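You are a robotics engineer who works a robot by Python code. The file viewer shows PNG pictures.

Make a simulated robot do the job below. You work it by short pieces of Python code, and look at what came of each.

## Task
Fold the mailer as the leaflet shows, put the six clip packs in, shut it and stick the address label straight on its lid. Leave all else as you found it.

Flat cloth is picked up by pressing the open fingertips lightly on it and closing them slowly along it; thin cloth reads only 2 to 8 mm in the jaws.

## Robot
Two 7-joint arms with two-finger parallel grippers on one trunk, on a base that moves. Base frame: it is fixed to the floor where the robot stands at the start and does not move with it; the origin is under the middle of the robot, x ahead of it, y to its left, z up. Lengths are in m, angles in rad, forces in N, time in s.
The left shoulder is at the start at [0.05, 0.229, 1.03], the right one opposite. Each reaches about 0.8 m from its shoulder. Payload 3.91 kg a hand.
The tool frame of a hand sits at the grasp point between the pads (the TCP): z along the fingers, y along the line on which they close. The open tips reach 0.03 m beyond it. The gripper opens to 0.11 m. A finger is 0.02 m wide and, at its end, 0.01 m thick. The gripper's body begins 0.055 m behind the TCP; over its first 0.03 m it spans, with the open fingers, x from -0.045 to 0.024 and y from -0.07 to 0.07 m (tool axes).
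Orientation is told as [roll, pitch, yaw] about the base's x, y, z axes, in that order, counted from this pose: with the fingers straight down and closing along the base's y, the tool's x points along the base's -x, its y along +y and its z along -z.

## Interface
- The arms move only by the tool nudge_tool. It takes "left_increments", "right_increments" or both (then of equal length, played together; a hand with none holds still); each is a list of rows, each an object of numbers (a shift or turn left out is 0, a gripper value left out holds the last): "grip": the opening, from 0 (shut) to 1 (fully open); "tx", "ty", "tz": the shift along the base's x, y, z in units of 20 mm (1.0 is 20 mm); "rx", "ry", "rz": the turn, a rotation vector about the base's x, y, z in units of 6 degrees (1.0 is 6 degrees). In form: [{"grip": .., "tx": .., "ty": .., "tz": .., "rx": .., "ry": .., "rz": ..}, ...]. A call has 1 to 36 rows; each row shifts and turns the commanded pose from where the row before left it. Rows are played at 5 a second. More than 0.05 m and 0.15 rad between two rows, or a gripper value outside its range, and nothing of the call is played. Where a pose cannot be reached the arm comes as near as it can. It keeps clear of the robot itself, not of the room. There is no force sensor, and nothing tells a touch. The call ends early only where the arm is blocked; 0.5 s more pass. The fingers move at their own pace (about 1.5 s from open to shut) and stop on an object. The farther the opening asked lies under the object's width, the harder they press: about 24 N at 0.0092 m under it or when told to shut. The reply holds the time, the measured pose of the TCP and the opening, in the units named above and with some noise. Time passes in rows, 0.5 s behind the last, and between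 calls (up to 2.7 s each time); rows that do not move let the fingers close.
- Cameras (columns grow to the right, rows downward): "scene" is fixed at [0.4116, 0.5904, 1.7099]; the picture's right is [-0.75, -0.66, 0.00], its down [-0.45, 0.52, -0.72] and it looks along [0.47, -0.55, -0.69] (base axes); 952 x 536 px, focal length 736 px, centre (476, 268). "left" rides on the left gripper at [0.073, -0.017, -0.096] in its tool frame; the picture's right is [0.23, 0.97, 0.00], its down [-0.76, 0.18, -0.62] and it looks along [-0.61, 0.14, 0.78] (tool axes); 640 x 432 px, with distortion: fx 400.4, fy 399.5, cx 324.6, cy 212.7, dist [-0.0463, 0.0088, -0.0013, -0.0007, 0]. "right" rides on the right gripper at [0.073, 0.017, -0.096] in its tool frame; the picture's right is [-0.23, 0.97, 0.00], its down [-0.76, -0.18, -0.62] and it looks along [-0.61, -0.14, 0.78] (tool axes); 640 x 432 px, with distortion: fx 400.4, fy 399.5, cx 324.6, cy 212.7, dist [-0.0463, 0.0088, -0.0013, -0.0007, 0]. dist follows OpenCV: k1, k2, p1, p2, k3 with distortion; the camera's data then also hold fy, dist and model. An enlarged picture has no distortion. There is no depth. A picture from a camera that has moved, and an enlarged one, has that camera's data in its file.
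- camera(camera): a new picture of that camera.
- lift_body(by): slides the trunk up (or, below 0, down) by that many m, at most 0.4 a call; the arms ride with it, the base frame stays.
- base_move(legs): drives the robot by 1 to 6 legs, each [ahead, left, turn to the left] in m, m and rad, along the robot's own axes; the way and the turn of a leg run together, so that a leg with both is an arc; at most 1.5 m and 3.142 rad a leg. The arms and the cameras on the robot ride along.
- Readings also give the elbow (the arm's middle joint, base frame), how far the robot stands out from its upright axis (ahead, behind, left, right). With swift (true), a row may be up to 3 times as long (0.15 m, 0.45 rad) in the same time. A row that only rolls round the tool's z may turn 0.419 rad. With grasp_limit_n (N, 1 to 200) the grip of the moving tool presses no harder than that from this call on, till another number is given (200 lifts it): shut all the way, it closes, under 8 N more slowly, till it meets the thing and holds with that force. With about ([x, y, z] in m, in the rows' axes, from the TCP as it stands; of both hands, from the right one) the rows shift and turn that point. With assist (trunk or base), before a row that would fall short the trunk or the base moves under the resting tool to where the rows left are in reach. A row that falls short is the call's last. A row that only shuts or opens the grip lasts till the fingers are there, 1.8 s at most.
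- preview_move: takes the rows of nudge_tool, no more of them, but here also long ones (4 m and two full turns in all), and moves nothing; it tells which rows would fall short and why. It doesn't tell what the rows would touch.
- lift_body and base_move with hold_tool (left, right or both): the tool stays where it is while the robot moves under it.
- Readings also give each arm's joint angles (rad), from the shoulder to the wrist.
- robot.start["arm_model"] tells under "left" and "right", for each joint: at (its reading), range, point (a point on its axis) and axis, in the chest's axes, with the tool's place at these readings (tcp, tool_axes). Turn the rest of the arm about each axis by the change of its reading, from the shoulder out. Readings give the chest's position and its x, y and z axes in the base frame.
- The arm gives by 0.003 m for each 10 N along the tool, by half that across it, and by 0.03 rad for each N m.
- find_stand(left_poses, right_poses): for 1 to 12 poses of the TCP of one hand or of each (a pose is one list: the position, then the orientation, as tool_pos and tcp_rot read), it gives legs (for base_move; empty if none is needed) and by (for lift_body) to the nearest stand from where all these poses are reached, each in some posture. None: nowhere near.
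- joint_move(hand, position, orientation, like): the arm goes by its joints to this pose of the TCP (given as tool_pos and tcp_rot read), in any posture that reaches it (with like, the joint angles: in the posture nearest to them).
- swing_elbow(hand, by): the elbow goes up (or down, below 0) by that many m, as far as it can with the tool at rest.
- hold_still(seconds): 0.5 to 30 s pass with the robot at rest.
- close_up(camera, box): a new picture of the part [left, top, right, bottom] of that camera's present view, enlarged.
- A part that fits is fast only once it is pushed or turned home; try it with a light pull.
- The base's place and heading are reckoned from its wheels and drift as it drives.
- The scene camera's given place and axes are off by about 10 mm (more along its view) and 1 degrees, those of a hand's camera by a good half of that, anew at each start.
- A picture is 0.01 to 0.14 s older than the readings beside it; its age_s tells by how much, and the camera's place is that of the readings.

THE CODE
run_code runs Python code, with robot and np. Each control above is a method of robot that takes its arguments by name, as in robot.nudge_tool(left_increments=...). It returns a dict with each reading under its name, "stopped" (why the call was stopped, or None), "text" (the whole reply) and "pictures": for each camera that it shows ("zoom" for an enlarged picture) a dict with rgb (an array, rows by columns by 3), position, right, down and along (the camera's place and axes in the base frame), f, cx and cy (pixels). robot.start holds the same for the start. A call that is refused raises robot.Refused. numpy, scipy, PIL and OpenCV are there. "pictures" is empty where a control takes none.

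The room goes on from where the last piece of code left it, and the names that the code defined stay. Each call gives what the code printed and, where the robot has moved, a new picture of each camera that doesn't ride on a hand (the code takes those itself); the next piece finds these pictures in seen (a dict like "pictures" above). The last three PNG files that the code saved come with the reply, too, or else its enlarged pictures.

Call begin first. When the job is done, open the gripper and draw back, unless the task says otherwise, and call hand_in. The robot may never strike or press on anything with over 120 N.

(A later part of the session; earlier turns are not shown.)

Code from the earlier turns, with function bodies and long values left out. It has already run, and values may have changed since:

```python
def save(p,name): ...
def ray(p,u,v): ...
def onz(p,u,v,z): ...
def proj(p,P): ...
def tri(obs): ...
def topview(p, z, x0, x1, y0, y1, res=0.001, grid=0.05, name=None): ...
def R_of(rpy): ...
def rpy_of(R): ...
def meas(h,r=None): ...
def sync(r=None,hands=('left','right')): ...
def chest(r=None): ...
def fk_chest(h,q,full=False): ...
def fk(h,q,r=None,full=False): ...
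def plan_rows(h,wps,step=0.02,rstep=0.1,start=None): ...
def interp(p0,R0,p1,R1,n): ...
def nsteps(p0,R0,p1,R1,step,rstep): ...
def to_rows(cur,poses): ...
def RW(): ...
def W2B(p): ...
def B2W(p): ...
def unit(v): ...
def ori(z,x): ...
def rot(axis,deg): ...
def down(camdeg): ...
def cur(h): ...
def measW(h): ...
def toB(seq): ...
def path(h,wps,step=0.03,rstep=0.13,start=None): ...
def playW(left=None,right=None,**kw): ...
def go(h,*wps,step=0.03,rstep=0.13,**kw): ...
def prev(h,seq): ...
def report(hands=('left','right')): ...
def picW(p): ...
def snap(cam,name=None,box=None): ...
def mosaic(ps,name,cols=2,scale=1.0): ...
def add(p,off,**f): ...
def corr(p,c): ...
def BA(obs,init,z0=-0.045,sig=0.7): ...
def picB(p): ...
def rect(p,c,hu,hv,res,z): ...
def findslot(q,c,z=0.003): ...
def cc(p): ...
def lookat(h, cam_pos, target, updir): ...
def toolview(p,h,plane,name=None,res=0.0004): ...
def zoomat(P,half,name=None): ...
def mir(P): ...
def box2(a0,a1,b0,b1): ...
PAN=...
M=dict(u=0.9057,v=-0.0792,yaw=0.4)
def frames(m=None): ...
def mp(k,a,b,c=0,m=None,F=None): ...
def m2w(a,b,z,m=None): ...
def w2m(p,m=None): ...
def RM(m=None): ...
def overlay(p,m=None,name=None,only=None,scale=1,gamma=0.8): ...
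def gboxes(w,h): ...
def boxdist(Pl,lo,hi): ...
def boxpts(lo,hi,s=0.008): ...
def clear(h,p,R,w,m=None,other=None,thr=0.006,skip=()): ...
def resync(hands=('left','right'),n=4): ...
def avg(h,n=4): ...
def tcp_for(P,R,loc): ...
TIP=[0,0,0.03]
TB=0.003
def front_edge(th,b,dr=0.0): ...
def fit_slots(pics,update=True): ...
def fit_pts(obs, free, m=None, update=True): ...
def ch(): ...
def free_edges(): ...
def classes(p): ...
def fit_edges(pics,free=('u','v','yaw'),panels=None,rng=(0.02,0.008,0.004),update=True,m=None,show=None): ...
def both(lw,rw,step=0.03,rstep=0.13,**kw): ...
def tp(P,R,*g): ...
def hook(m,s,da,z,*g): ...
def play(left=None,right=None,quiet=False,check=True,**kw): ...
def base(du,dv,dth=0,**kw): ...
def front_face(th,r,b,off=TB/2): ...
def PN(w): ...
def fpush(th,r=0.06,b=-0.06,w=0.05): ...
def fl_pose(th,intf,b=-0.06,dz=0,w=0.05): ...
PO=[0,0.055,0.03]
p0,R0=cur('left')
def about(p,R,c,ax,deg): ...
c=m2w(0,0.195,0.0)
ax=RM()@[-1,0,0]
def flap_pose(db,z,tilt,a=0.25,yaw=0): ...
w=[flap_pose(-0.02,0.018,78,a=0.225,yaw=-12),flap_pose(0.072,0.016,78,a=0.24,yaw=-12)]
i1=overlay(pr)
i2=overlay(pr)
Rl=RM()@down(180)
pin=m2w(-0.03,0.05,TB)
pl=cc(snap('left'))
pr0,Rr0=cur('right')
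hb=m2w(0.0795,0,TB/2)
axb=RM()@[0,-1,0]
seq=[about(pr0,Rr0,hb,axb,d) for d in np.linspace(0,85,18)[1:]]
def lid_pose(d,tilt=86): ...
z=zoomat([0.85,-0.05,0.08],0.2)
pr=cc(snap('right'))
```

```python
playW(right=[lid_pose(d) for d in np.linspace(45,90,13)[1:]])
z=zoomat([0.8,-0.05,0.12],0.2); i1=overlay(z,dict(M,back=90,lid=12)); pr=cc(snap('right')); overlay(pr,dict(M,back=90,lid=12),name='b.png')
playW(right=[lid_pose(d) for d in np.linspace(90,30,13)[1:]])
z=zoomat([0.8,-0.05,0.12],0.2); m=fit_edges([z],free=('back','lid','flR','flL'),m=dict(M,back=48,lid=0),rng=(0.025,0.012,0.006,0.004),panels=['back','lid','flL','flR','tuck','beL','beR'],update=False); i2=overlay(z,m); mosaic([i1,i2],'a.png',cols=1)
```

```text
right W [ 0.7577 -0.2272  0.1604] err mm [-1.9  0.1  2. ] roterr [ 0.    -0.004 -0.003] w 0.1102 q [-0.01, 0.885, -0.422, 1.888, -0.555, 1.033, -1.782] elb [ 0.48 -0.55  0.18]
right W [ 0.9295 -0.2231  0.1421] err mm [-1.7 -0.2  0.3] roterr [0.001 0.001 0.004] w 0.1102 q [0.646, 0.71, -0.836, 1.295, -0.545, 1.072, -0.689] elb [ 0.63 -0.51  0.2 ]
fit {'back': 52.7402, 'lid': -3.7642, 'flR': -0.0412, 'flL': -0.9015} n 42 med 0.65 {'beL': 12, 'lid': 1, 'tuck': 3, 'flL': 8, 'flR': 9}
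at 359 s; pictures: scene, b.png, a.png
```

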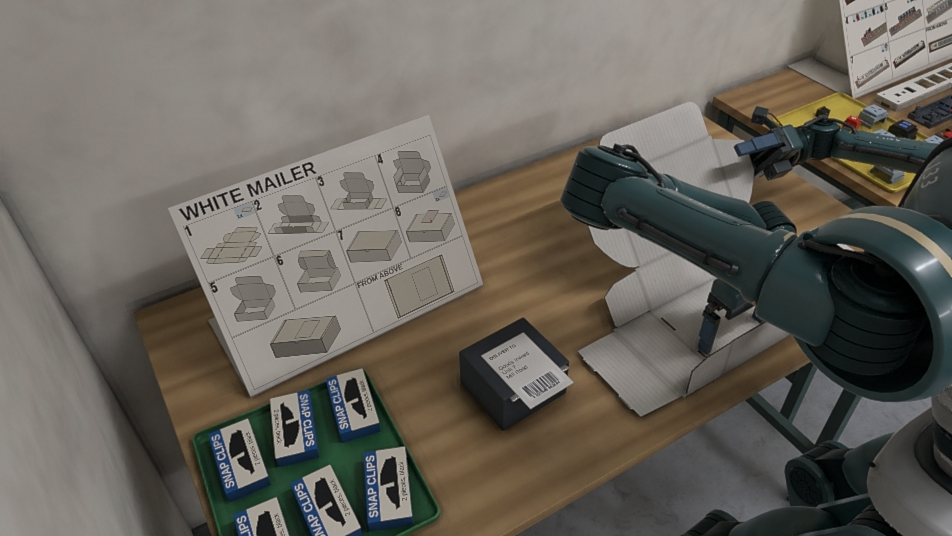

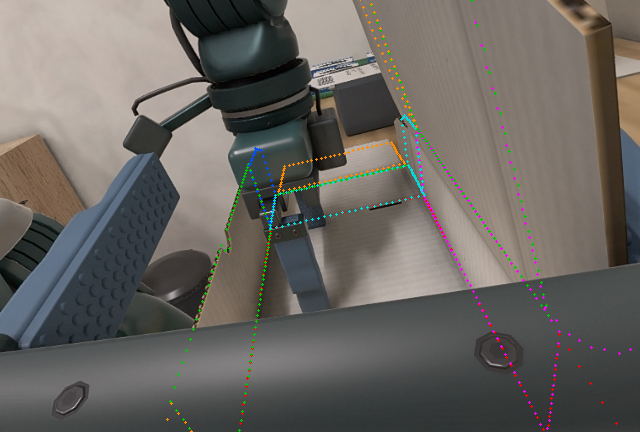

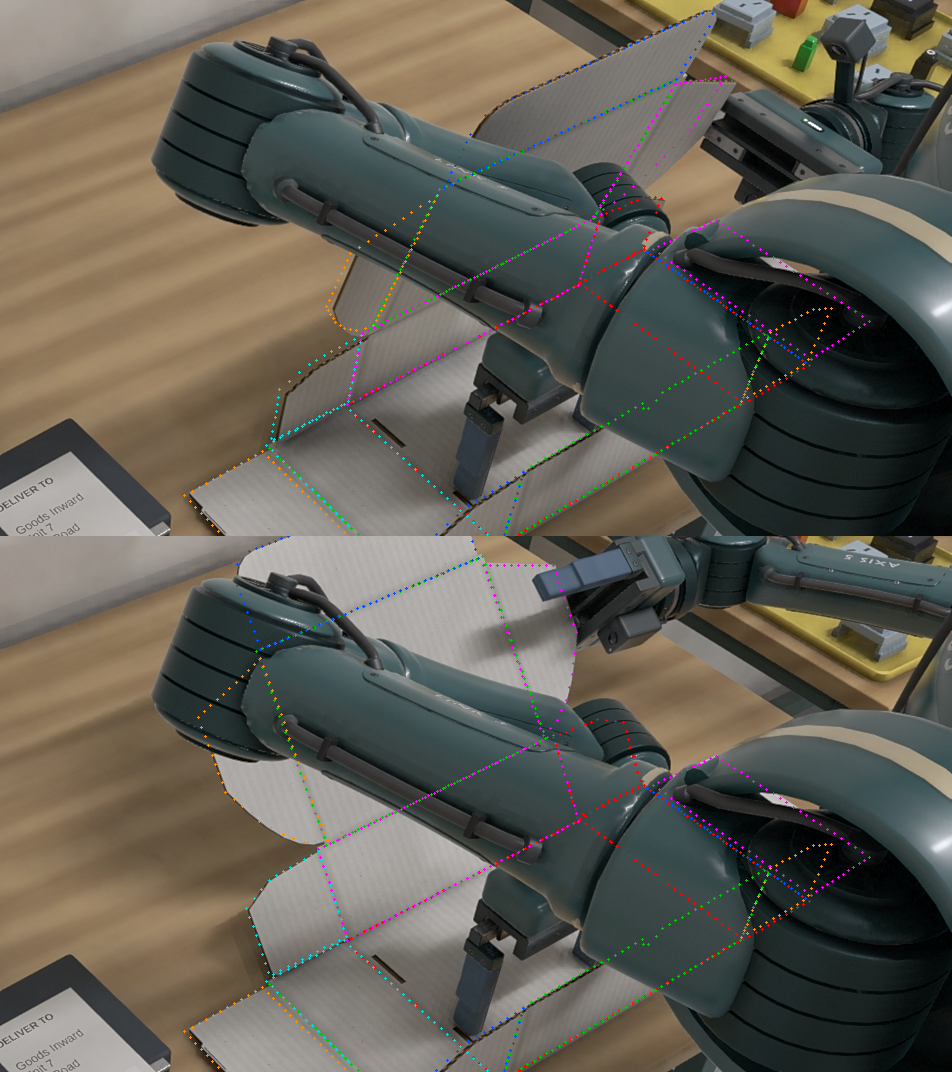

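```python
M.update(back=52.7,lid=-3.8)
Rl2=RM()@down(95); pin2=m2w(0.0,0.24,TB)
w=[tp(pin+[0,0,0.10],Rl),tp(pin2+[-0.03,-0.03,0.10],RM()@down(130)),tp(pin2+[0,0,0.03],Rl2),tp(pin2+[0,0,0.008],Rl2)]
print(prev('left',path('left',w)))
def lid_pose(d,w=0.02,tilt=86):
    R=RM()@rot([0,0,1],-8)@rot([1,0,0],tilt)@down(0); p=tcp_for(m2w(0.24,-0.18+0.076,0.016),R,[0,w/2,0.03]); return about(p,R,hb,axb,d)
print(prev('right',[lid_pose(d) for d in np.linspace(35,135,21)]))
for d in (100,120,134): print(d,clear('right',*lid_pose(d),0.02,dict(M,back=d+3,lid=7)), clear('left',*w[-1],0.11,dict(M,back=d+3,lid=7),thr=0.012))
```

```text
left hand would fall short: row 15, 16 (row 15: joint 3, 7 at its end (1 is at the shoulder); short by 0.008 m and 0.052 rad; another posture of the arm reaches the last pose; with assist the robot looks for a place from which the rows are in reach)
every row is in reach
100 {'tip+/lid': 0.1, 'tip+/flR': -1.1, 'fin+/flR': -4.6, 'car+/flR': -3.7, 'body/flR': 5.7} {'tip+/inL': 8.0, 'tip-/inL': 8.0, 'tip+/table': 11.0, 'tip-/table': 11.0}
120 {'tip+/lid': 0.1, 'tip+/flR': -1.1, 'fin+/flR': -4.6, 'car+/flR': -3.7, 'body/flR': 5.7} {'side/flL': 11.9, 'tip+/inL': 8.0, 'tip-/inL': 8.0, 'tip+/table': 11.0, 'tip-/table': 11.0}
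134 {'body/feR': -14.3, 'tip+/lid': 0.1, 'tip+/flR': -1.1, 'fin+/flR': -4.6, 'car+/flR': -3.7, 'body/flR': 5.7} {'tip+/inL': 8.0, 'tip-/inL': 8.0, 'tip+/table': 11.0, 'tip-/table': 11.0}
at 359 s; pictures: scene
```

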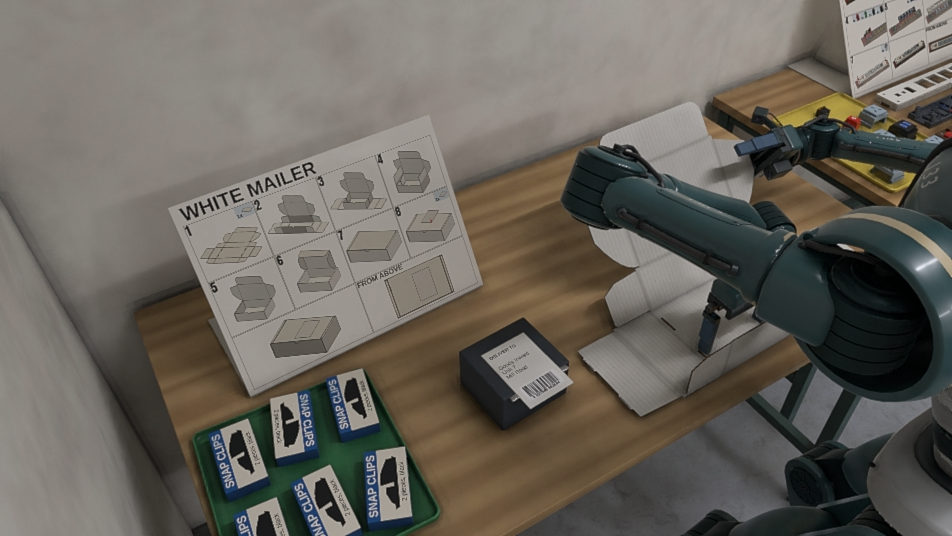

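```python
def tilt_y(R,deg): return R@rot([0,1,0],deg)
Rl2=tilt_y(RM()@down(135),-12); print(Rl2[:,2]); pin2=m2w(-0.01,0.232,TB)
w=[tp(pin+[0,0,0.10],Rl),tp(pin2+[-0.02,-0.02,0.10],RM()@down(150)),tp(pin2+[0,0,0.03],Rl2),tp(pin2+[0,0,0.008],Rl2)]
print(prev('left',path('left',w)))
def lid_pose(d,w=0.05,tilt=88):
    R=RM()@rot([0,0,1],-5)@rot([1,0,0],tilt)@down(0); P=m2w(0.24,-0.18+0.073,0.016)
    P,_=about(P,R,hb,axb,d); R=rot(axb,min(d,105))@R
    return (tcp_for(P,R,[0,w/2,0.03]),R)
print(prev('right',[lid_pose(d) for d in np.linspace(35,135,21)]))
for d in (100,120,130,136): print(d,clear('right',*lid_pose(d),0.05,dict(M,back=d+3,lid=7)), clear('left',*w[-1],0.11,dict(M,back=d+3,lid=7),thr=0.012))
```

```text
[ 0.1507 -0.1432 -0.9781]
every row is in reach
every row is in reach
100 {'tip+/lid': 0.8, 'tip+/flR': -0.1, 'fin+/flR': -2.2, 'car+/flR': -0.6} {'tip-/feL': 9.7, 'fin-/feL': 3.1, 'tip-/outL': 5.8, 'tip-/stL': 5.9, 'tip+/inL': 5.8, 'tip-/inL': 8.7, 'tip+/table': 8.8, 'tip-/table': 8.8}
120 {'tip+/lid': -1.7, 'tip+/flR': -1.8, 'fin+/flR': -4.7, 'car+/flR': -0.7} {'tip-/feL': 9.7, 'fin-/feL': 3.1, 'tip-/outL': 5.8, 'tip-/stL': 5.9, 'tip+/inL': 5.8, 'tip-/inL': 8.7, 'tip+/table': 8.8, 'tip-/table': 8.8}
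130 {'body/feR': 3.4, 'side/feR': 5.9, 'tip+/lid': -2.4, 'tip+/flR': -3.0, 'fin+/flR': -5.9, 'car+/flR': -0.5} {'tip-/feL': 9.7, 'fin-/feL': 3.1, 'body/flL': 9.8, 'tip-/outL': 5.8, 'tip-/stL': 5.9, 'tip+/inL': 5.8, 'tip-/inL': 8.7, 'tip+/table': 8.8, 'tip-/table': 8.8}
136 {'body/feR': -3.9, 'side/feR': -6.0, 'tip+/lid': -3.3, 'tip+/flR': -4.0, 'fin+/flR': -6.3, 'car+/flR': -0.4} {'tip-/feL': 9.7, 'fin-/feL': 3.1, 'car-/flL': 6.3, 'body/flL': 7.0, 'tip-/outL': 5.8, 'tip-/stL': 5.9, 'tip+/inL': 5.8, 'tip-/inL': 8.7, 'tip+/table': 8.8, 'tip-/table': 8.8}
at 359 s; pictures: scene
```

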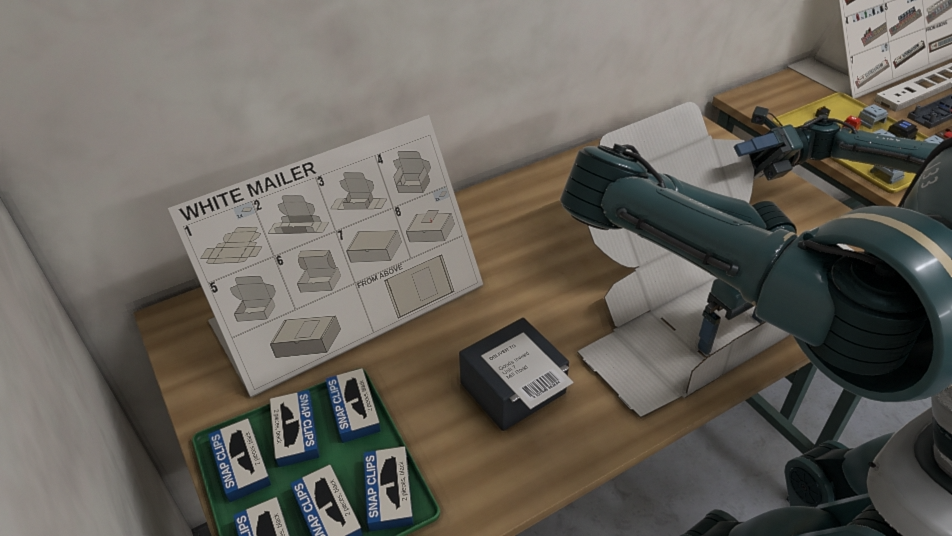

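```python
pin2=m2w(0.0,0.24,TB)
w=[tp(pin+[0,0,0.10],Rl),tp(pin2+[-0.02,-0.02,0.10],RM()@down(150),0.85),tp(pin2+[0,0,0.03],Rl2),tp(pin2+[0,0,0.008],Rl2)]
def lid_pose(d,w=0.045,tilt=88):
    R=RM()@rot([0,0,1],-5)@rot([1,0,0],tilt)@down(0); P=m2w(0.255,-0.18+0.071,0.016)
    P,_=about(P,R,hb,axb,d); R=rot(axb,min(d,95))@R
    return (tcp_for(P,R,[0,w/2,0.03]),R)
for d in (130,136): print(d,clear('right',*lid_pose(d),0.045,dict(M,back=d+3,lid=7),skip=['lid','flR']), clear('left',*w[-1],0.094,dict(M,back=d+3,lid=7),thr=0.012,skip=['inL','outL','stL']))
go('left',*w); go('left',tp(pin2+[0,0,-0.007],Rl2),step=0.004)
go('right',lid_pose(38,0.11)); playW(right=[lid_pose(38,ww)+(ww/0.11,) for ww in np.linspace(0.11,0.045,8)[1:]]); robot.hold_still(seconds=0.5)
playW(right=[lid_pose(d) for d in np.linspace(38,125,23)[1:]])
z=zoomat([0.75,-0.05,0.10],0.2); i1=overlay(z,dict(M,back=130,lid=9)); pr=cc(snap('right')); pl=cc(snap('left')); mosaic([overlay(pr,dict(M,back=130,lid=9)),overlay(pl,dict(M,back=130,lid=9))],'b.png')
playW(right=[lid_pose(d) for d in np.linspace(125,76,13)[1:]])
z=zoomat([0.8,-0.05,0.12],0.2); i2=overlay(z,dict(M,back=88,lid=0)); mosaic([i1,i2],'a.png',cols=1)
```

```text
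130 {'side/feR': 5.7} {'tip+/table': 8.8, 'tip-/table': 8.8}
136 {'side/feR': -4.5} {'tip+/table': 8.8, 'tip-/table': 8.8}
left W [0.7358 0.1471 0.0395] err mm [-1.7  0.6 -0.8] roterr [-0.001  0.    -0.003] w 0.0936 q [1.573, 1.147, -2.213, 2.288, -2.149, 0.922, -2.592] elb [0.61 0.42 0.37]
left W [0.7368 0.1476 0.034 ] err mm [-0.8  1.1  8.7] roterr [-0.001 -0.003 -0.003] w 0.0935 q [1.552, 1.136, -2.213, 2.271, -2.164, 0.906, -2.587] elb [0.61 0.42 0.37]
right W [ 0.9217 -0.2305  0.1647] err mm [-2.5 -0.3  1.1] roterr [-0.002 -0.005 -0.001] w 0.1102 q [0.668, 0.735, -0.813, 1.319, -0.543, 1.141, -0.787] elb [ 0.63 -0.51  0.2 ]
right W [ 0.9429 -0.2306  0.1369] err mm [-1.1  0.2 -1.1] roterr [ 0.001 -0.001  0.002] w 0.0449 q [0.707, 0.639, -0.831, 1.127, -0.559, 1.229, -0.85] elb [ 0.65 -0.49  0.19]
right W [ 0.6937 -0.2365  0.1318] err mm [-1.8  0.7 -0.6] roterr [-0.002 -0.001  0.004] w 0.0451 q [-0.23, 0.967, -0.374, 1.976, -0.567, 1.054, -1.993] elb [ 0.45 -0.57  0.2 ]
right W [ 0.8355 -0.2341  0.1787] err mm [-0.6 -0.5  0.2] roterr [ 0.001 -0.003  0.003] w 0.0448 q [0.344, 0.848, -0.583, 1.67, -0.572, 1.094, -1.414] elb [ 0.56 -0.54  0.19]
at 375 s; pictures: scene, b.png, a.png
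```

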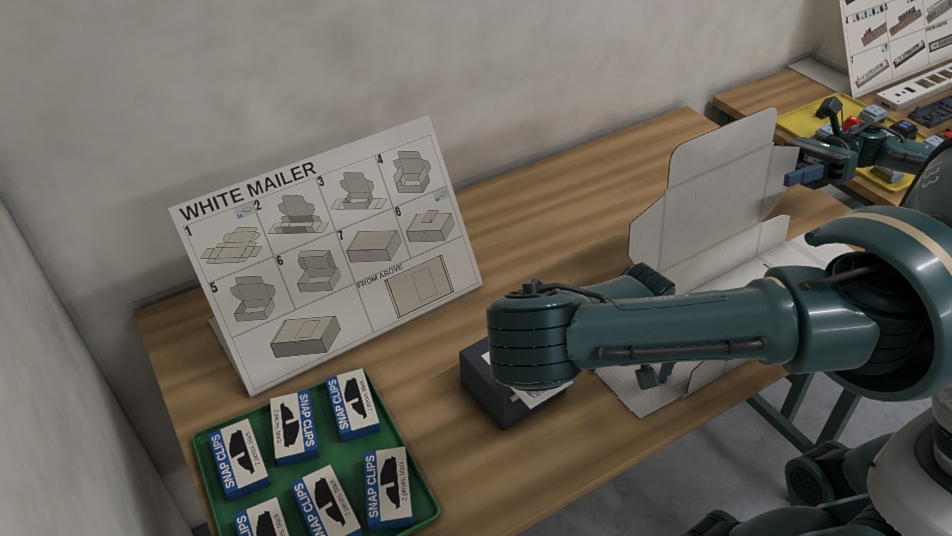

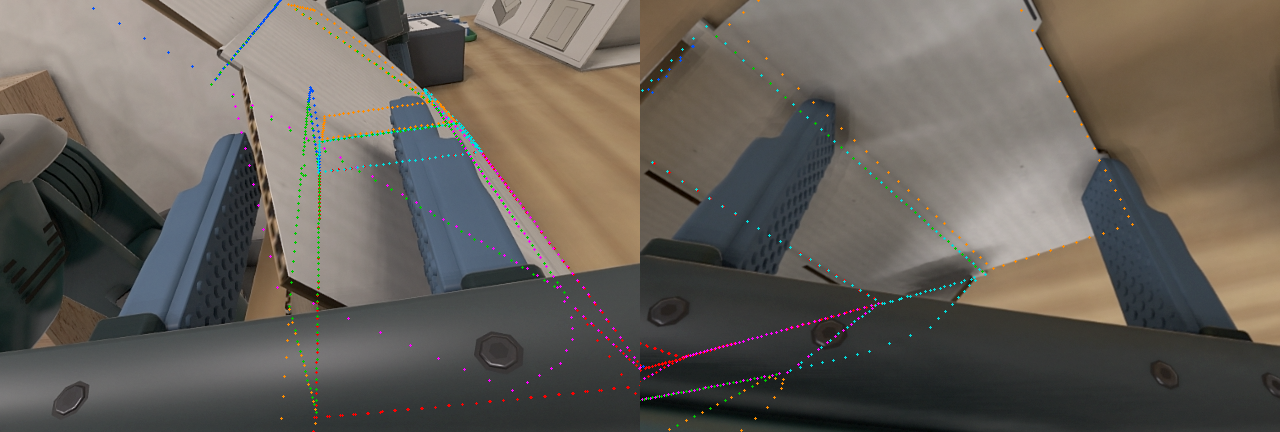

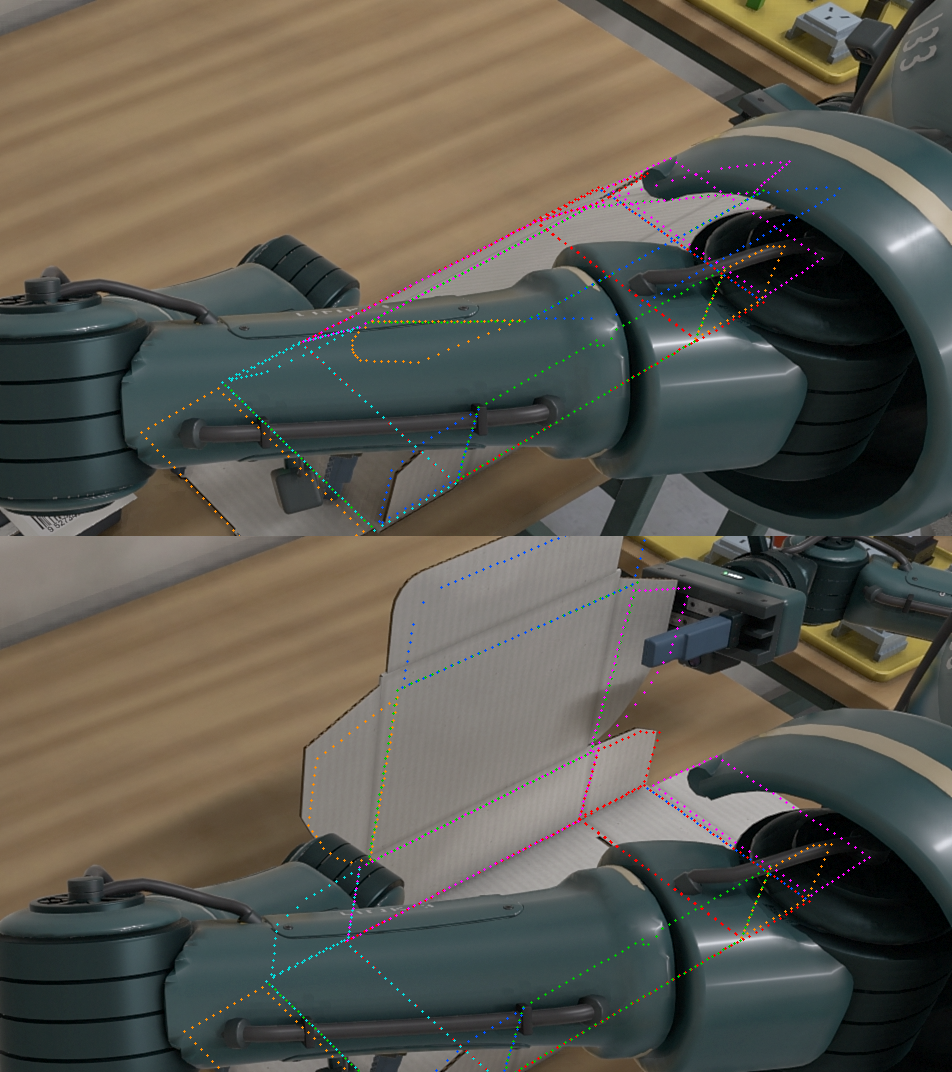

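```python
z=zoomat(m2w(0.08,-0.08,0.10),0.12)
m=fit_edges([z],free=('back','lid'),m=dict(M,back=85,lid=-2),rng=(0.012,0.006,0.004),panels=['back','lid','flL','flR','tuck','beL','beR'],update=False)
z2=zoomat(m2w(0.08,-0.15,0.04),0.06)
mosaic([overlay(z,m),overlay(z2,m)],'a.png',cols=1)
```

```text
fit {'back': 83.1394, 'lid': 1.1149} n 29 med 0.47 {'beR': 13, 'lid': 1, 'tuck': 7, 'flL': 5}
at 375 s; pictures: a.png
```

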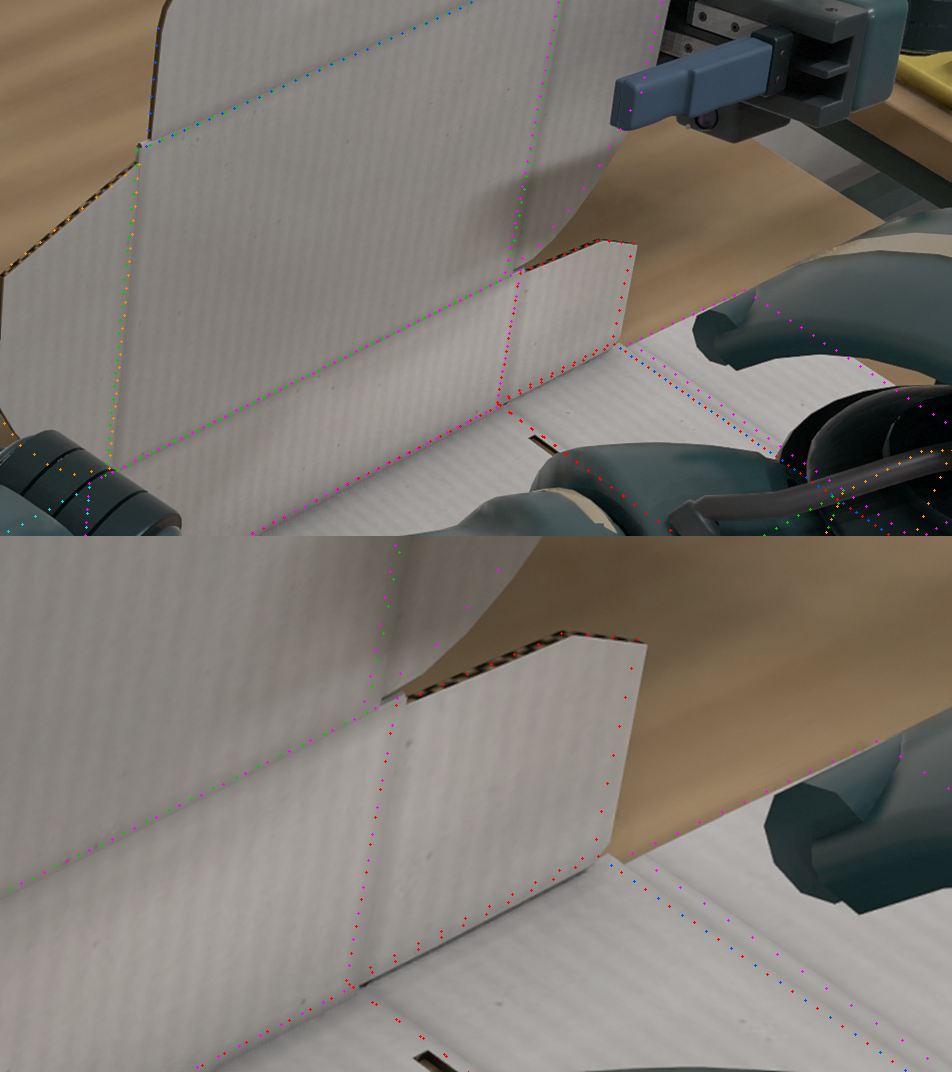

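```python
fit_edges([z,z2],free=('u','v','yaw','back','lid'),m=dict(M,back=84,lid=0),rng=(0.006,0.004),update=False)
def lid_pose(d,w=0.045,tilt=90):
    R=RM()@rot([0,0,1],0)@rot([1,0,0],tilt)@down(0); P=m2w(0.255,-0.18+0.068,0.016)
    P,_=about(P,R,hb,axb,d); R=rot(axb,min(d,95))@R
    return (tcp_for(P,R,[0,w/2,0.03]),R)
print(clear('right',*lid_pose(134),0.045,dict(M,back=137,lid=7),skip=['lid','flR']))
playW(right=[lid_pose(d) for d in np.linspace(76,134,18)])
playW(right=[lid_pose(d) for d in np.linspace(134,79,15)[1:]])
z=zoomat(m2w(0.08,-0.08,0.10),0.12); z2=zoomat(m2w(0.08,-0.15,0.04),0.06)
m=fit_edges([z,z2],free=('back','lid'),m=dict(M,back=90,lid=1),rng=(0.012,0.006,0.004),panels=['back','lid','flL','flR','tuck','beL','beR'],update=False)
mosaic([overlay(z,m),overlay(z2,m)],'a.png',cols=1)
```

```text
fit {'u': 0.7473, 'v': -0.0983, 'yaw': 1.2349, 'back': 81.6996, 'lid': 2.7344} n 54 med 0.15 {'beR': 26, 'lid': 1, 'tuck': 7, 'flL': 7, 'outR': 2, 'inR': 9}
{}
right W [ 0.6764 -0.2418  0.1166] err mm [-0.2 -0.3  0.9] roterr [ 0.005 -0.004 -0.001] w 0.0455 q [-0.26, 1.058, -0.414, 2.004, -0.571, 1.014, -2.053] elb [ 0.45 -0.58  0.23]
right W [ 0.8271 -0.2388  0.1822] err mm [-1.4 -1.1  1.4] roterr [0.005 0.003 0.002] w 0.0448 q [0.38, 0.892, -0.602, 1.696, -0.614, 1.126, -1.41] elb [ 0.56 -0.55  0.2 ]
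fit {'back': 95.9423, 'lid': 2.2128} n 34 med 0.64 {'beR': 24, 'flL': 4, 'flR': 6}
at 382 s; pictures: scene, a.png
```

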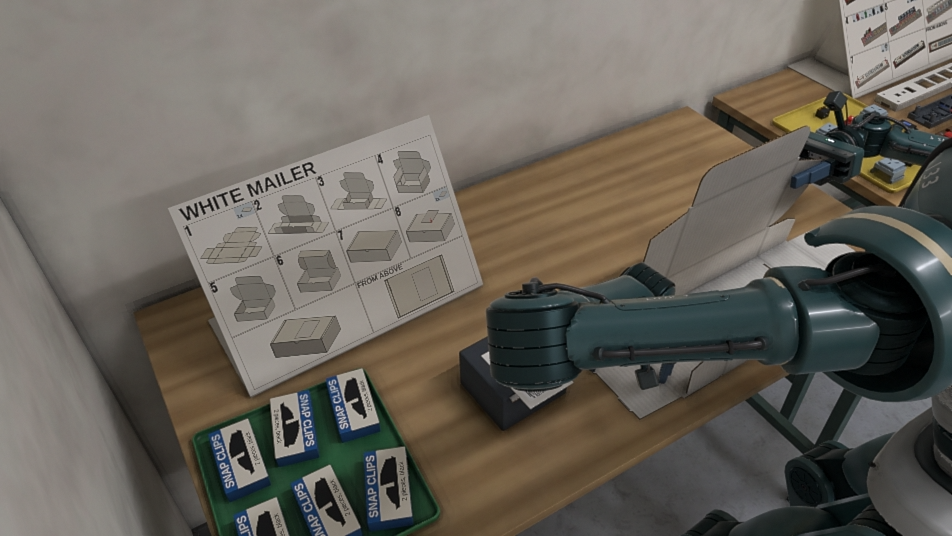

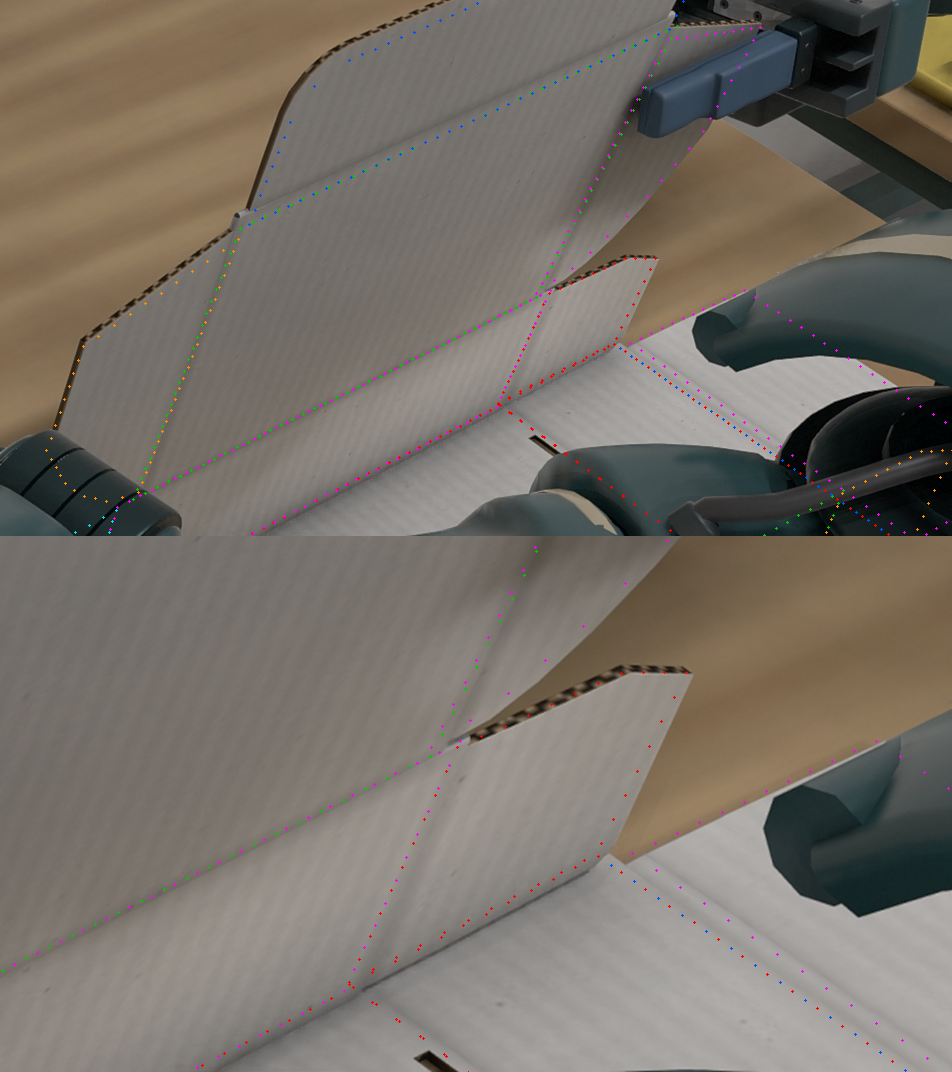

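```python
def meas_back(b0,l0):
    z=zoomat(m2w(0.08,-0.08,0.13),0.16); z2=zoomat(m2w(0.08,-0.15,0.04),0.06)
    m=fit_edges([z,z2],free=('u','v','back','lid'),m=dict(M,back=b0,lid=l0),rng=(0.014,0.006,0.004),update=False)
    return m,overlay(z,m)
M.update(u=0.7473,v=-0.0983,yaw=1.25)
m,i0=meas_back(94,2)
playW(right=[lid_pose(d) for d in np.linspace(79,52,8)[1:]])
m,i1=meas_back(74,-3)
playW(right=[lid_pose(d) for d in np.linspace(52,77,8)[1:]])
m,i2=meas_back(91,0); mosaic([i1,i2],'a.png',cols=1)
```

```text
fit {'u': 0.7479, 'v': -0.0996, 'back': 94.7492, 'lid': 1.8428} n 76 med 0.69 {'beR': 22, 'lid': 1, 'tuck': 23, 'flL': 4, 'flR': 5, 'outR': 2, 'inR': 9}
right W [ 0.9071 -0.2384  0.16  ] err mm [-2.2 -1.2 -1.4] roterr [0.006 0.002 0.002] w 0.0448 q [0.648, 0.721, -0.766, 1.293, -0.602, 1.267, -1.009] elb [ 0.63 -0.51  0.2 ]
fit {'u': 0.7477, 'v': -0.0984, 'back': 70.7693, 'lid': -1.061} n 91 med 0.42 {'beR': 28, 'lid': 2, 'tuck': 17, 'flL': 19, 'flR': 11, 'outR': 2, 'inR': 10}
right W [ 0.8328 -0.2406  0.1802] err mm [-1.6 -1.5  0.8] roterr [-0.    -0.004  0.002] w 0.0448 q [0.407, 0.894, -0.63, 1.669, -0.599, 1.133, -1.396] elb [ 0.57 -0.55  0.2 ]
fit {'u': 0.7476, 'v': -0.0987, 'back': 83.0899, 'lid': 0.7786} n 57 med 0.36 {'beR': 26, 'flL': 14, 'flR': 2, 'outR': 2, 'inR': 10}
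at 386 s; pictures: scene, a.png
```

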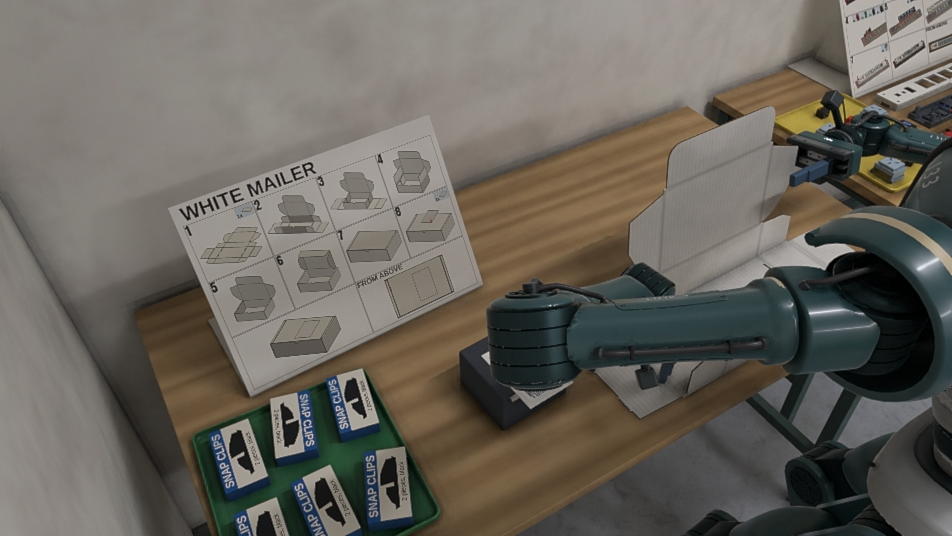

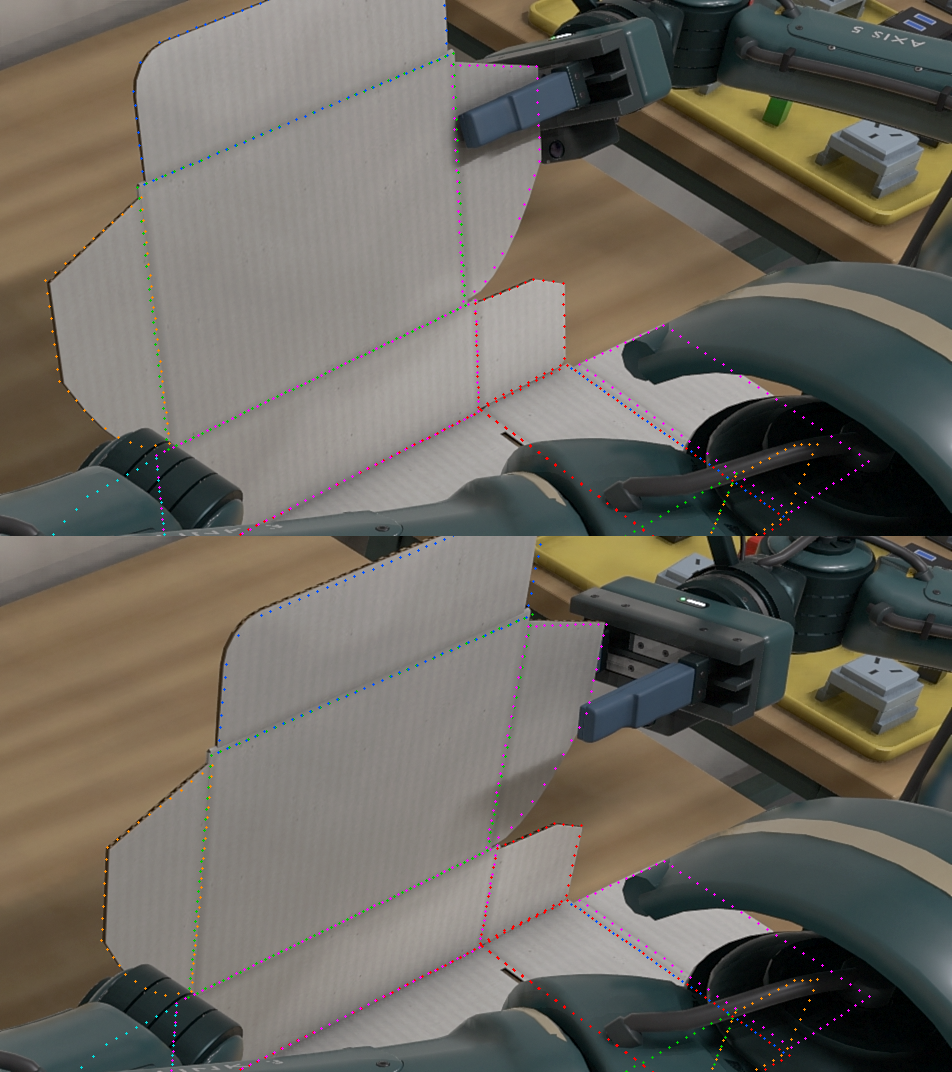

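```python
playW(right=[lid_pose(d) for d in np.linspace(77,86,6)[1:]])
m,i1=meas_back(90,1)
playW(right=[lid_pose(d) for d in np.linspace(86,78,5)[1:]])
robot.hold_still(seconds=3)
m,i2=meas_back(89,1); mosaic([i2],'a.png',cols=1)
```

```text
right W [ 0.8061 -0.2393  0.1787] err mm [-0.5  0.5  1. ] roterr [ 0.001  0.004 -0.002] w 0.0445 q [0.295, 0.932, -0.567, 1.77, -0.604, 1.101, -1.555] elb [ 0.54 -0.56  0.2 ]
fit {'u': 0.7476, 'v': -0.1003, 'back': 91.6384, 'lid': -0.549} n 91 med 0.55 {'beR': 20, 'lid': 1, 'tuck': 26, 'flL': 11, 'flR': 11, 'outR': 2, 'inR': 9}
right W [ 0.8305 -0.2394  0.18  ] err mm [-0.8 -0.2  0.6] roterr [ 0.004 -0.001  0.001] w 0.0446 q [0.391, 0.892, -0.62, 1.679, -0.6, 1.131, -1.412] elb [ 0.56 -0.55  0.21]
fit {'u': 0.7478, 'v': -0.1001, 'back': 91.8015, 'lid': -0.6037} n 80 med 0.56 {'beR': 24, 'lid': 1, 'tuck': 26, 'flL': 9, 'flR': 4, 'outR': 2, 'inR': 8}
at 391 s; pictures: scene, a.png
```

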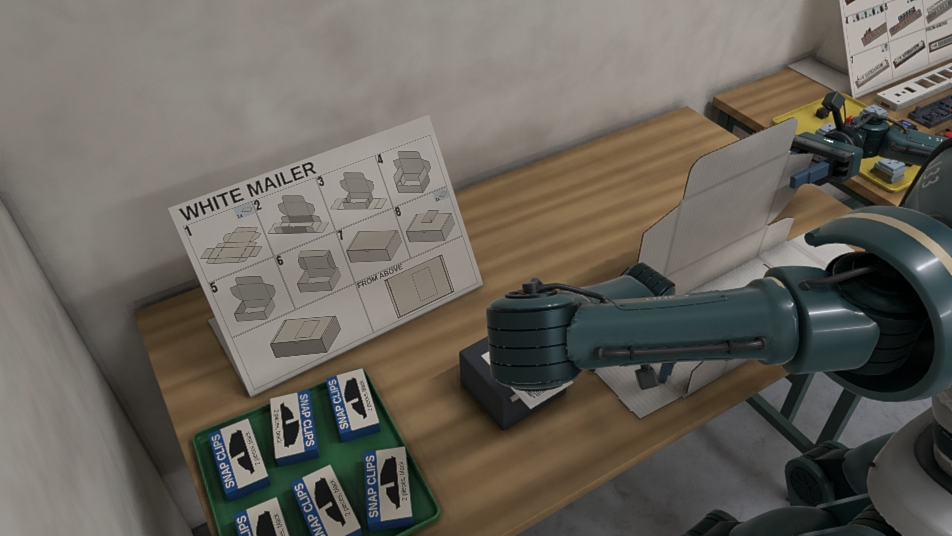

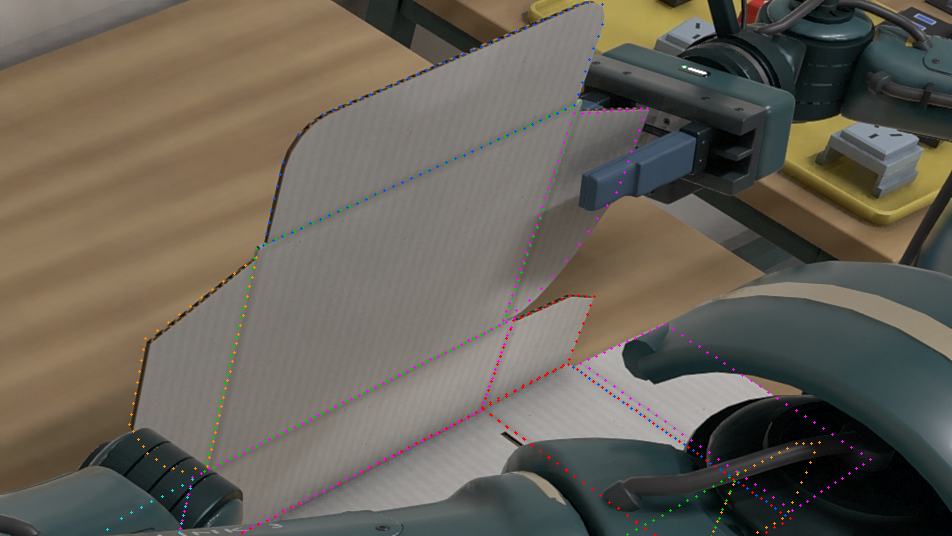

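```python
M.update(u=0.7476,v=-0.0995,yaw=1.25,back=91.5,lid=-0.5,front=92)
def finger_pts(w,parts=('tip+','tip-','fin+','fin-')):
    G=gboxes(w,'right'); return np.vstack([boxpts(*G[k],s=0.003) for k in parts])
FP0=finger_pts(0.0)
def touch(k,m,a,b,R,side=-1,gap=0.0,pts=None,loc=TIP):
    # put tool point loc over panel point (a,b), then shift along the panel normal until the fingers just touch that face
    pts=FP0 if pts is None else pts
    Rk,t=frames(m)[k]; p=tcp_for(Rk@[a,b,0]+t,R,loc); L=(pts@R.T+p-t)@Rk
    P=np.array(PAN[k][3]); ins=(L[:,0]>=P[:,0].min())&(L[:,0]<=P[:,0].max())&(L[:,1]>=P[:,1].min())&(L[:,1]<=P[:,1].max())
    d=(TB/2+gap)-(side*L[ins,2]).min()
    return (p+Rk[:,2]*side*d,R)
def tilted(az,tilt,cam):
    # wrist leans toward azimuth az (mailer frame) by tilt; cam=+1: camera side is 90 deg left of az, -1 right
    a=np.radians(az); t=np.radians(tilt); z=-np.array([np.cos(a)*np.sin(t),np.sin(a)*np.sin(t),np.cos(t)])
    x=cam*np.array([-np.sin(a),np.cos(a),0]); return RM()@ori(z,x)
def be_pose(s,phi,gap=0.0):
    k='beL' if s>0 else 'beR'; m=dict(M); m[k]=phi
    az=s*(90+max(0,phi-80)*0.8)
    return touch(k,m,0.0795+0.024,s*(0.123+0.052),tilted(az,42,-s),gap=gap),m
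def check(h,seq,w,ms,skip=(),thr=0.006,other=None):
    for s,m in zip(seq,ms):
        c=clear(h,s[0],s[1],w,m,skip=skip,thr=thr,other=other)
        if c: print(np.round(s[0],3),c)
PH=np.linspace(0,136,18)
S=[be_pose(-1,ph) for ph in PH]
check('right',[s[0] for s in S],0,[s[1] for s in S],skip=['beR'],thr=0.012)
st=be_pose(-1,0,0.012)[0]; p1,R1=cur('right')
w=[(p1+RM()@[0,-0.085,0],R1),(st[0]+RM()@[0,-0.07,0.05],st[1],0.0),(st[0]+RM()@[0,-0.04,0.01],st[1]),st]
print(prev('right',path('right',w)+[s[0] for s in S]))
pp=path('right',w); check('right',pp,0.045,[M]*len(pp))
```

```text
[ 0.801 -0.287  0.047] {'body/flR': 11.4}
[ 0.795 -0.282  0.047] {'body/flR': 11.0}
[ 0.772 -0.205  0.047] {'body/feR': 8.6}
every row is in reach
[ 0.855 -0.292  0.048] {'tip+/table': 4.4}
at 391 s; pictures: scene
```

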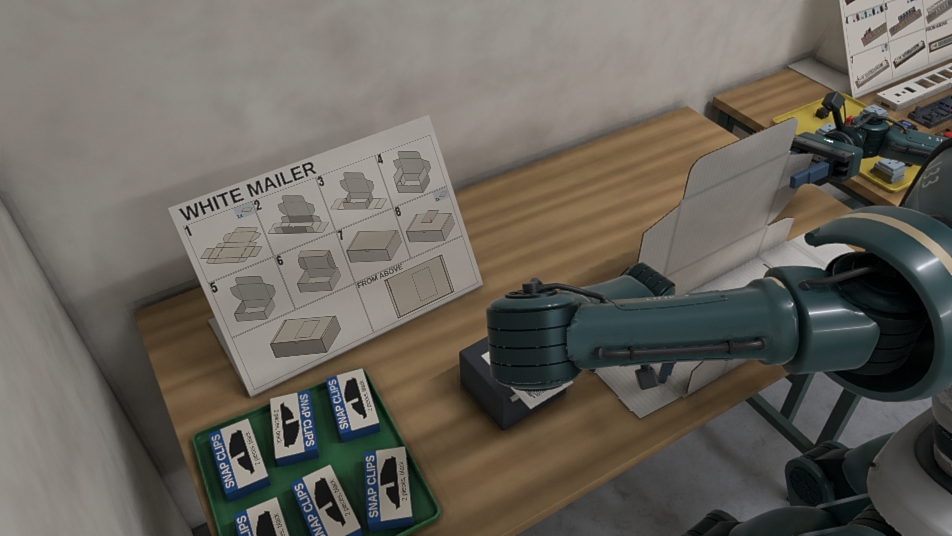

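```python
go('right',w[0],step=0.015); go('right',w[1]); robot.hold_still(seconds=0.5); go('right',w[2],w[3],step=0.012)
playW(right=[be_pose(-1,ph)[0] for ph in np.linspace(0,132,26)])
z2=zoomat(m2w(0.05,-0.12,0.04),0.07); pr=cc(snap('right')); i1=overlay(z2,dict(M,beR=132)); j1=overlay(pr,dict(M,beR=132))
playW(right=[be_pose(-1,ph)[0] for ph in np.linspace(132,70,13)[1:]])
z2=zoomat(m2w(0.05,-0.12,0.04),0.07); pr=cc(snap('right')); i2=overlay(z2,dict(M,beR=90)); j2=overlay(pr,dict(M,beR=90))
mosaic([i1,i2],'a.png',cols=1); mosaic([j1,j2],'b.png')
```

```text
right W [ 0.8335 -0.325   0.1803] err mm [ 0.3 -0.8  0.9] roterr [ 0.004 -0.002  0.001] w 0.0446 q [0.356, 0.991, -0.527, 1.524, -0.504, 1.356, -1.484] elb [ 0.55 -0.57  0.22]
right W [ 0.8556 -0.3622  0.0987] err mm [-0.8  0.   0.3] roterr [ 0.001  0.002 -0.001] w 0.0001 q [0.775, 1.131, -0.981, 1.607, -1.166, 1.215, 0.199] elb [ 0.58 -0.59  0.29]
right W [ 0.8547 -0.2927  0.048 ] err mm [-0.1 -0.4 -0.4] roterr [-0.    -0.001  0.002] w 0.0001 q [0.763, 0.99, -1.091, 1.628, -1.292, 1.058, 0.298] elb [ 0.6  -0.56  0.26]
right W [ 0.7688 -0.2075  0.0472] err mm [-2.   1.5  0.6] roterr [-0.    -0.005 -0.   ] w 0.0001 q [0.365, 1.002, -1.033, 2.267, -2.585, 0.81, 1.918] elb [ 0.54 -0.57  0.22]
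right W [ 0.784  -0.2716  0.0464] err mm [-1.5 -0.7 -0.2] roterr [ 0.001 -0.005  0.002] w 0.0001 q [0.661, 1.121, -1.136, 1.915, -1.379, 0.89, 0.429] elb [ 0.57 -0.59  0.27]
at 408 s; pictures: scene, a.png, b.png
```

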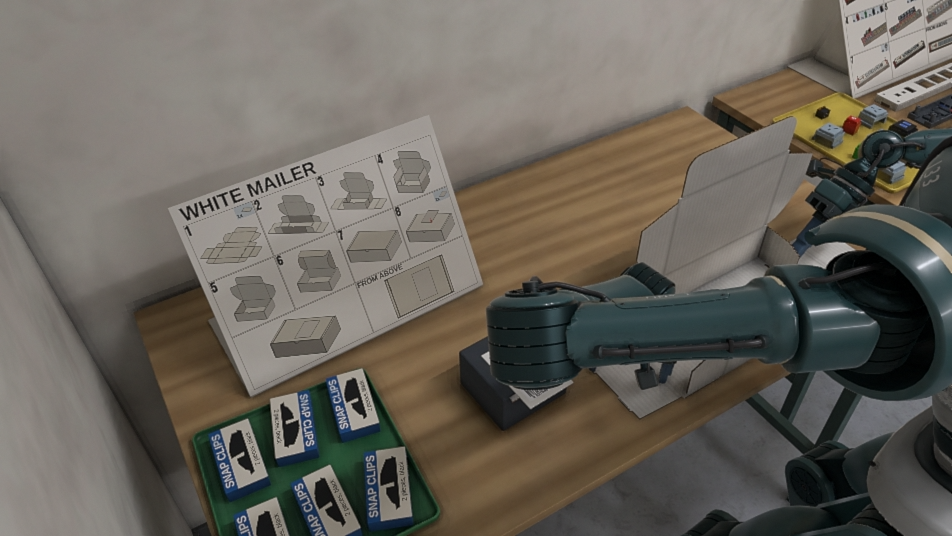

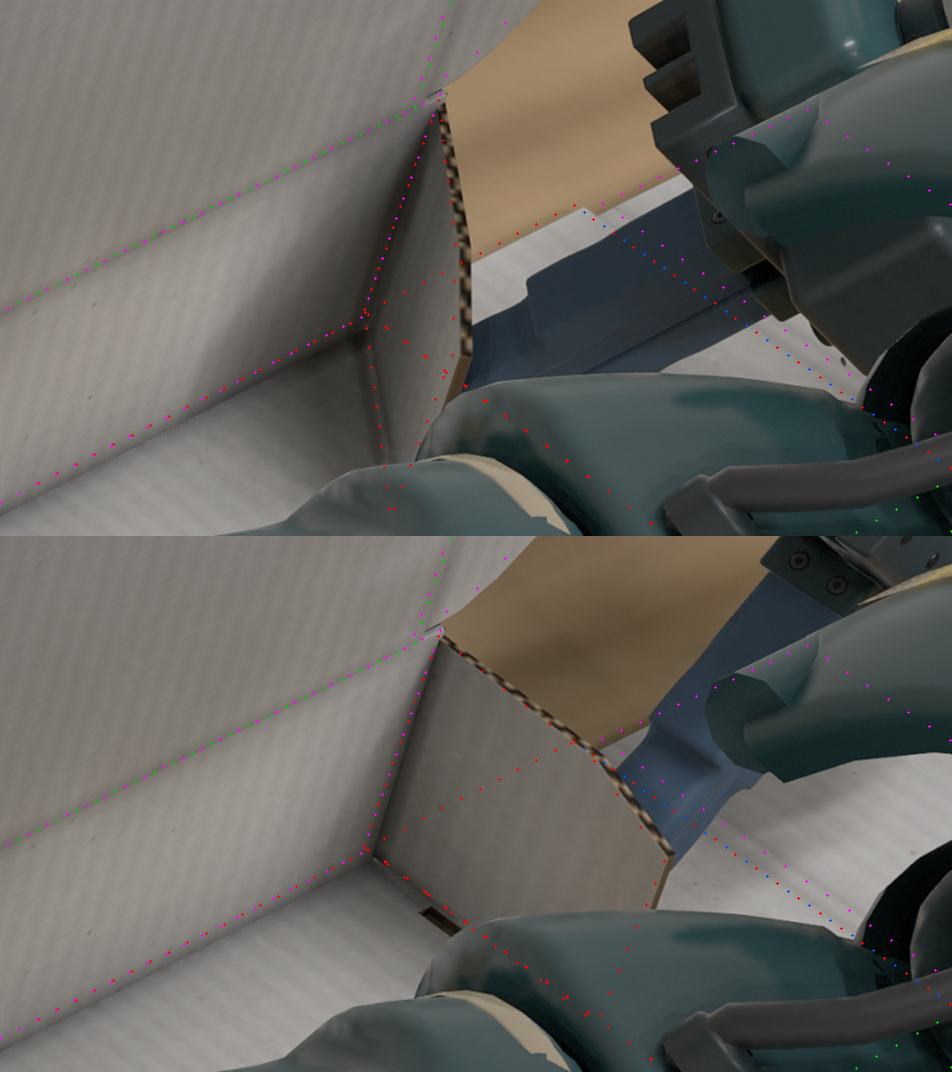

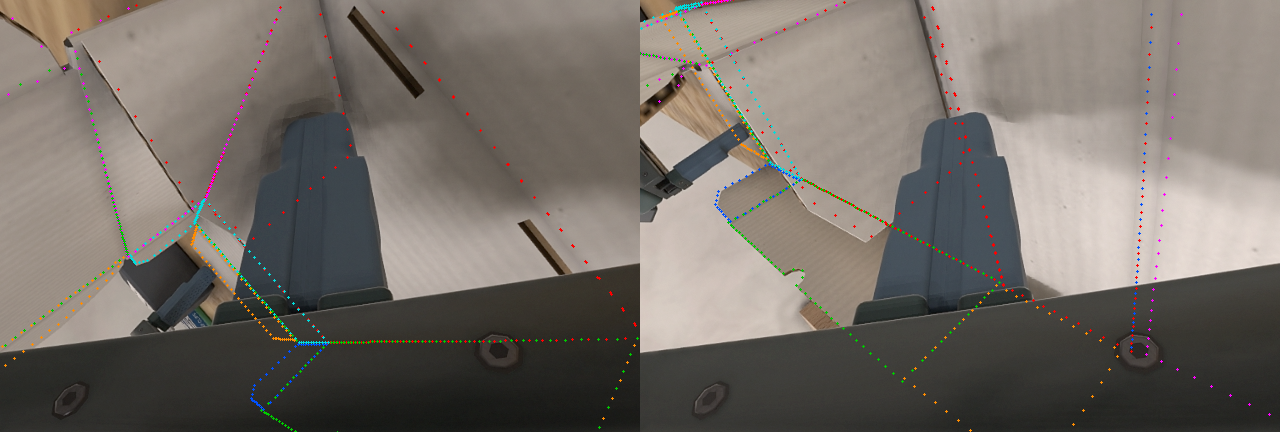

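```python
fit_pts([(z2,'beR',0.137,-0.1975,0,672,317),(z2,'beR',0.149,-0.172,0,603,216),(pr,'beR',0.137,-0.1975,-0.0015,866-640,241),(pr,'beR',0.149,-0.172,-0.0015,807-640,208)],['beR'],m=dict(M,beR=88),update=False)
print(clear('right',*be_pose(-1,140)[0],0,be_pose(-1,140)[1],thr=0.01))
playW(right=[be_pose(-1,ph)[0] for ph in np.linspace(75,139,14)])
playW(right=[be_pose(-1,ph)[0] for ph in np.linspace(139,70,13)[1:]])
z2=zoomat(m2w(0.05,-0.12,0.04),0.07); pr=cc(snap('right')); i2=overlay(z2,dict(M,beR=92)); j2=overlay(pr,dict(M,beR=92))
mosaic([i2,j2],'a.png',cols=1)
```

```text
{'beR': 88.913} res mm [-1.   1.4 -1.7  1.9  3.8 -1.   3.4 -0.9]
{'body/feR': 7.0, 'tip+/beR': 7.6, 'tip-/beR': 0.2}
right W [ 0.7701 -0.2023  0.0486] err mm [-2.8  0.3  1.9] roterr [0.005 0.002 0.   ] w 0.0001 q [0.365, 0.956, -1.051, 2.285, -2.709, 0.888, 2.077] elb [ 0.55 -0.56  0.21]
right W [ 0.7822 -0.2703  0.0489] err mm [-3.2  0.5  2.3] roterr [-0.005 -0.004 -0.001] w 0.0001 q [0.73, 1.134, -1.218, 1.92, -1.361, 0.862, 0.435] elb [ 0.57 -0.59  0.28]
at 414 s; pictures: scene, a.png
```

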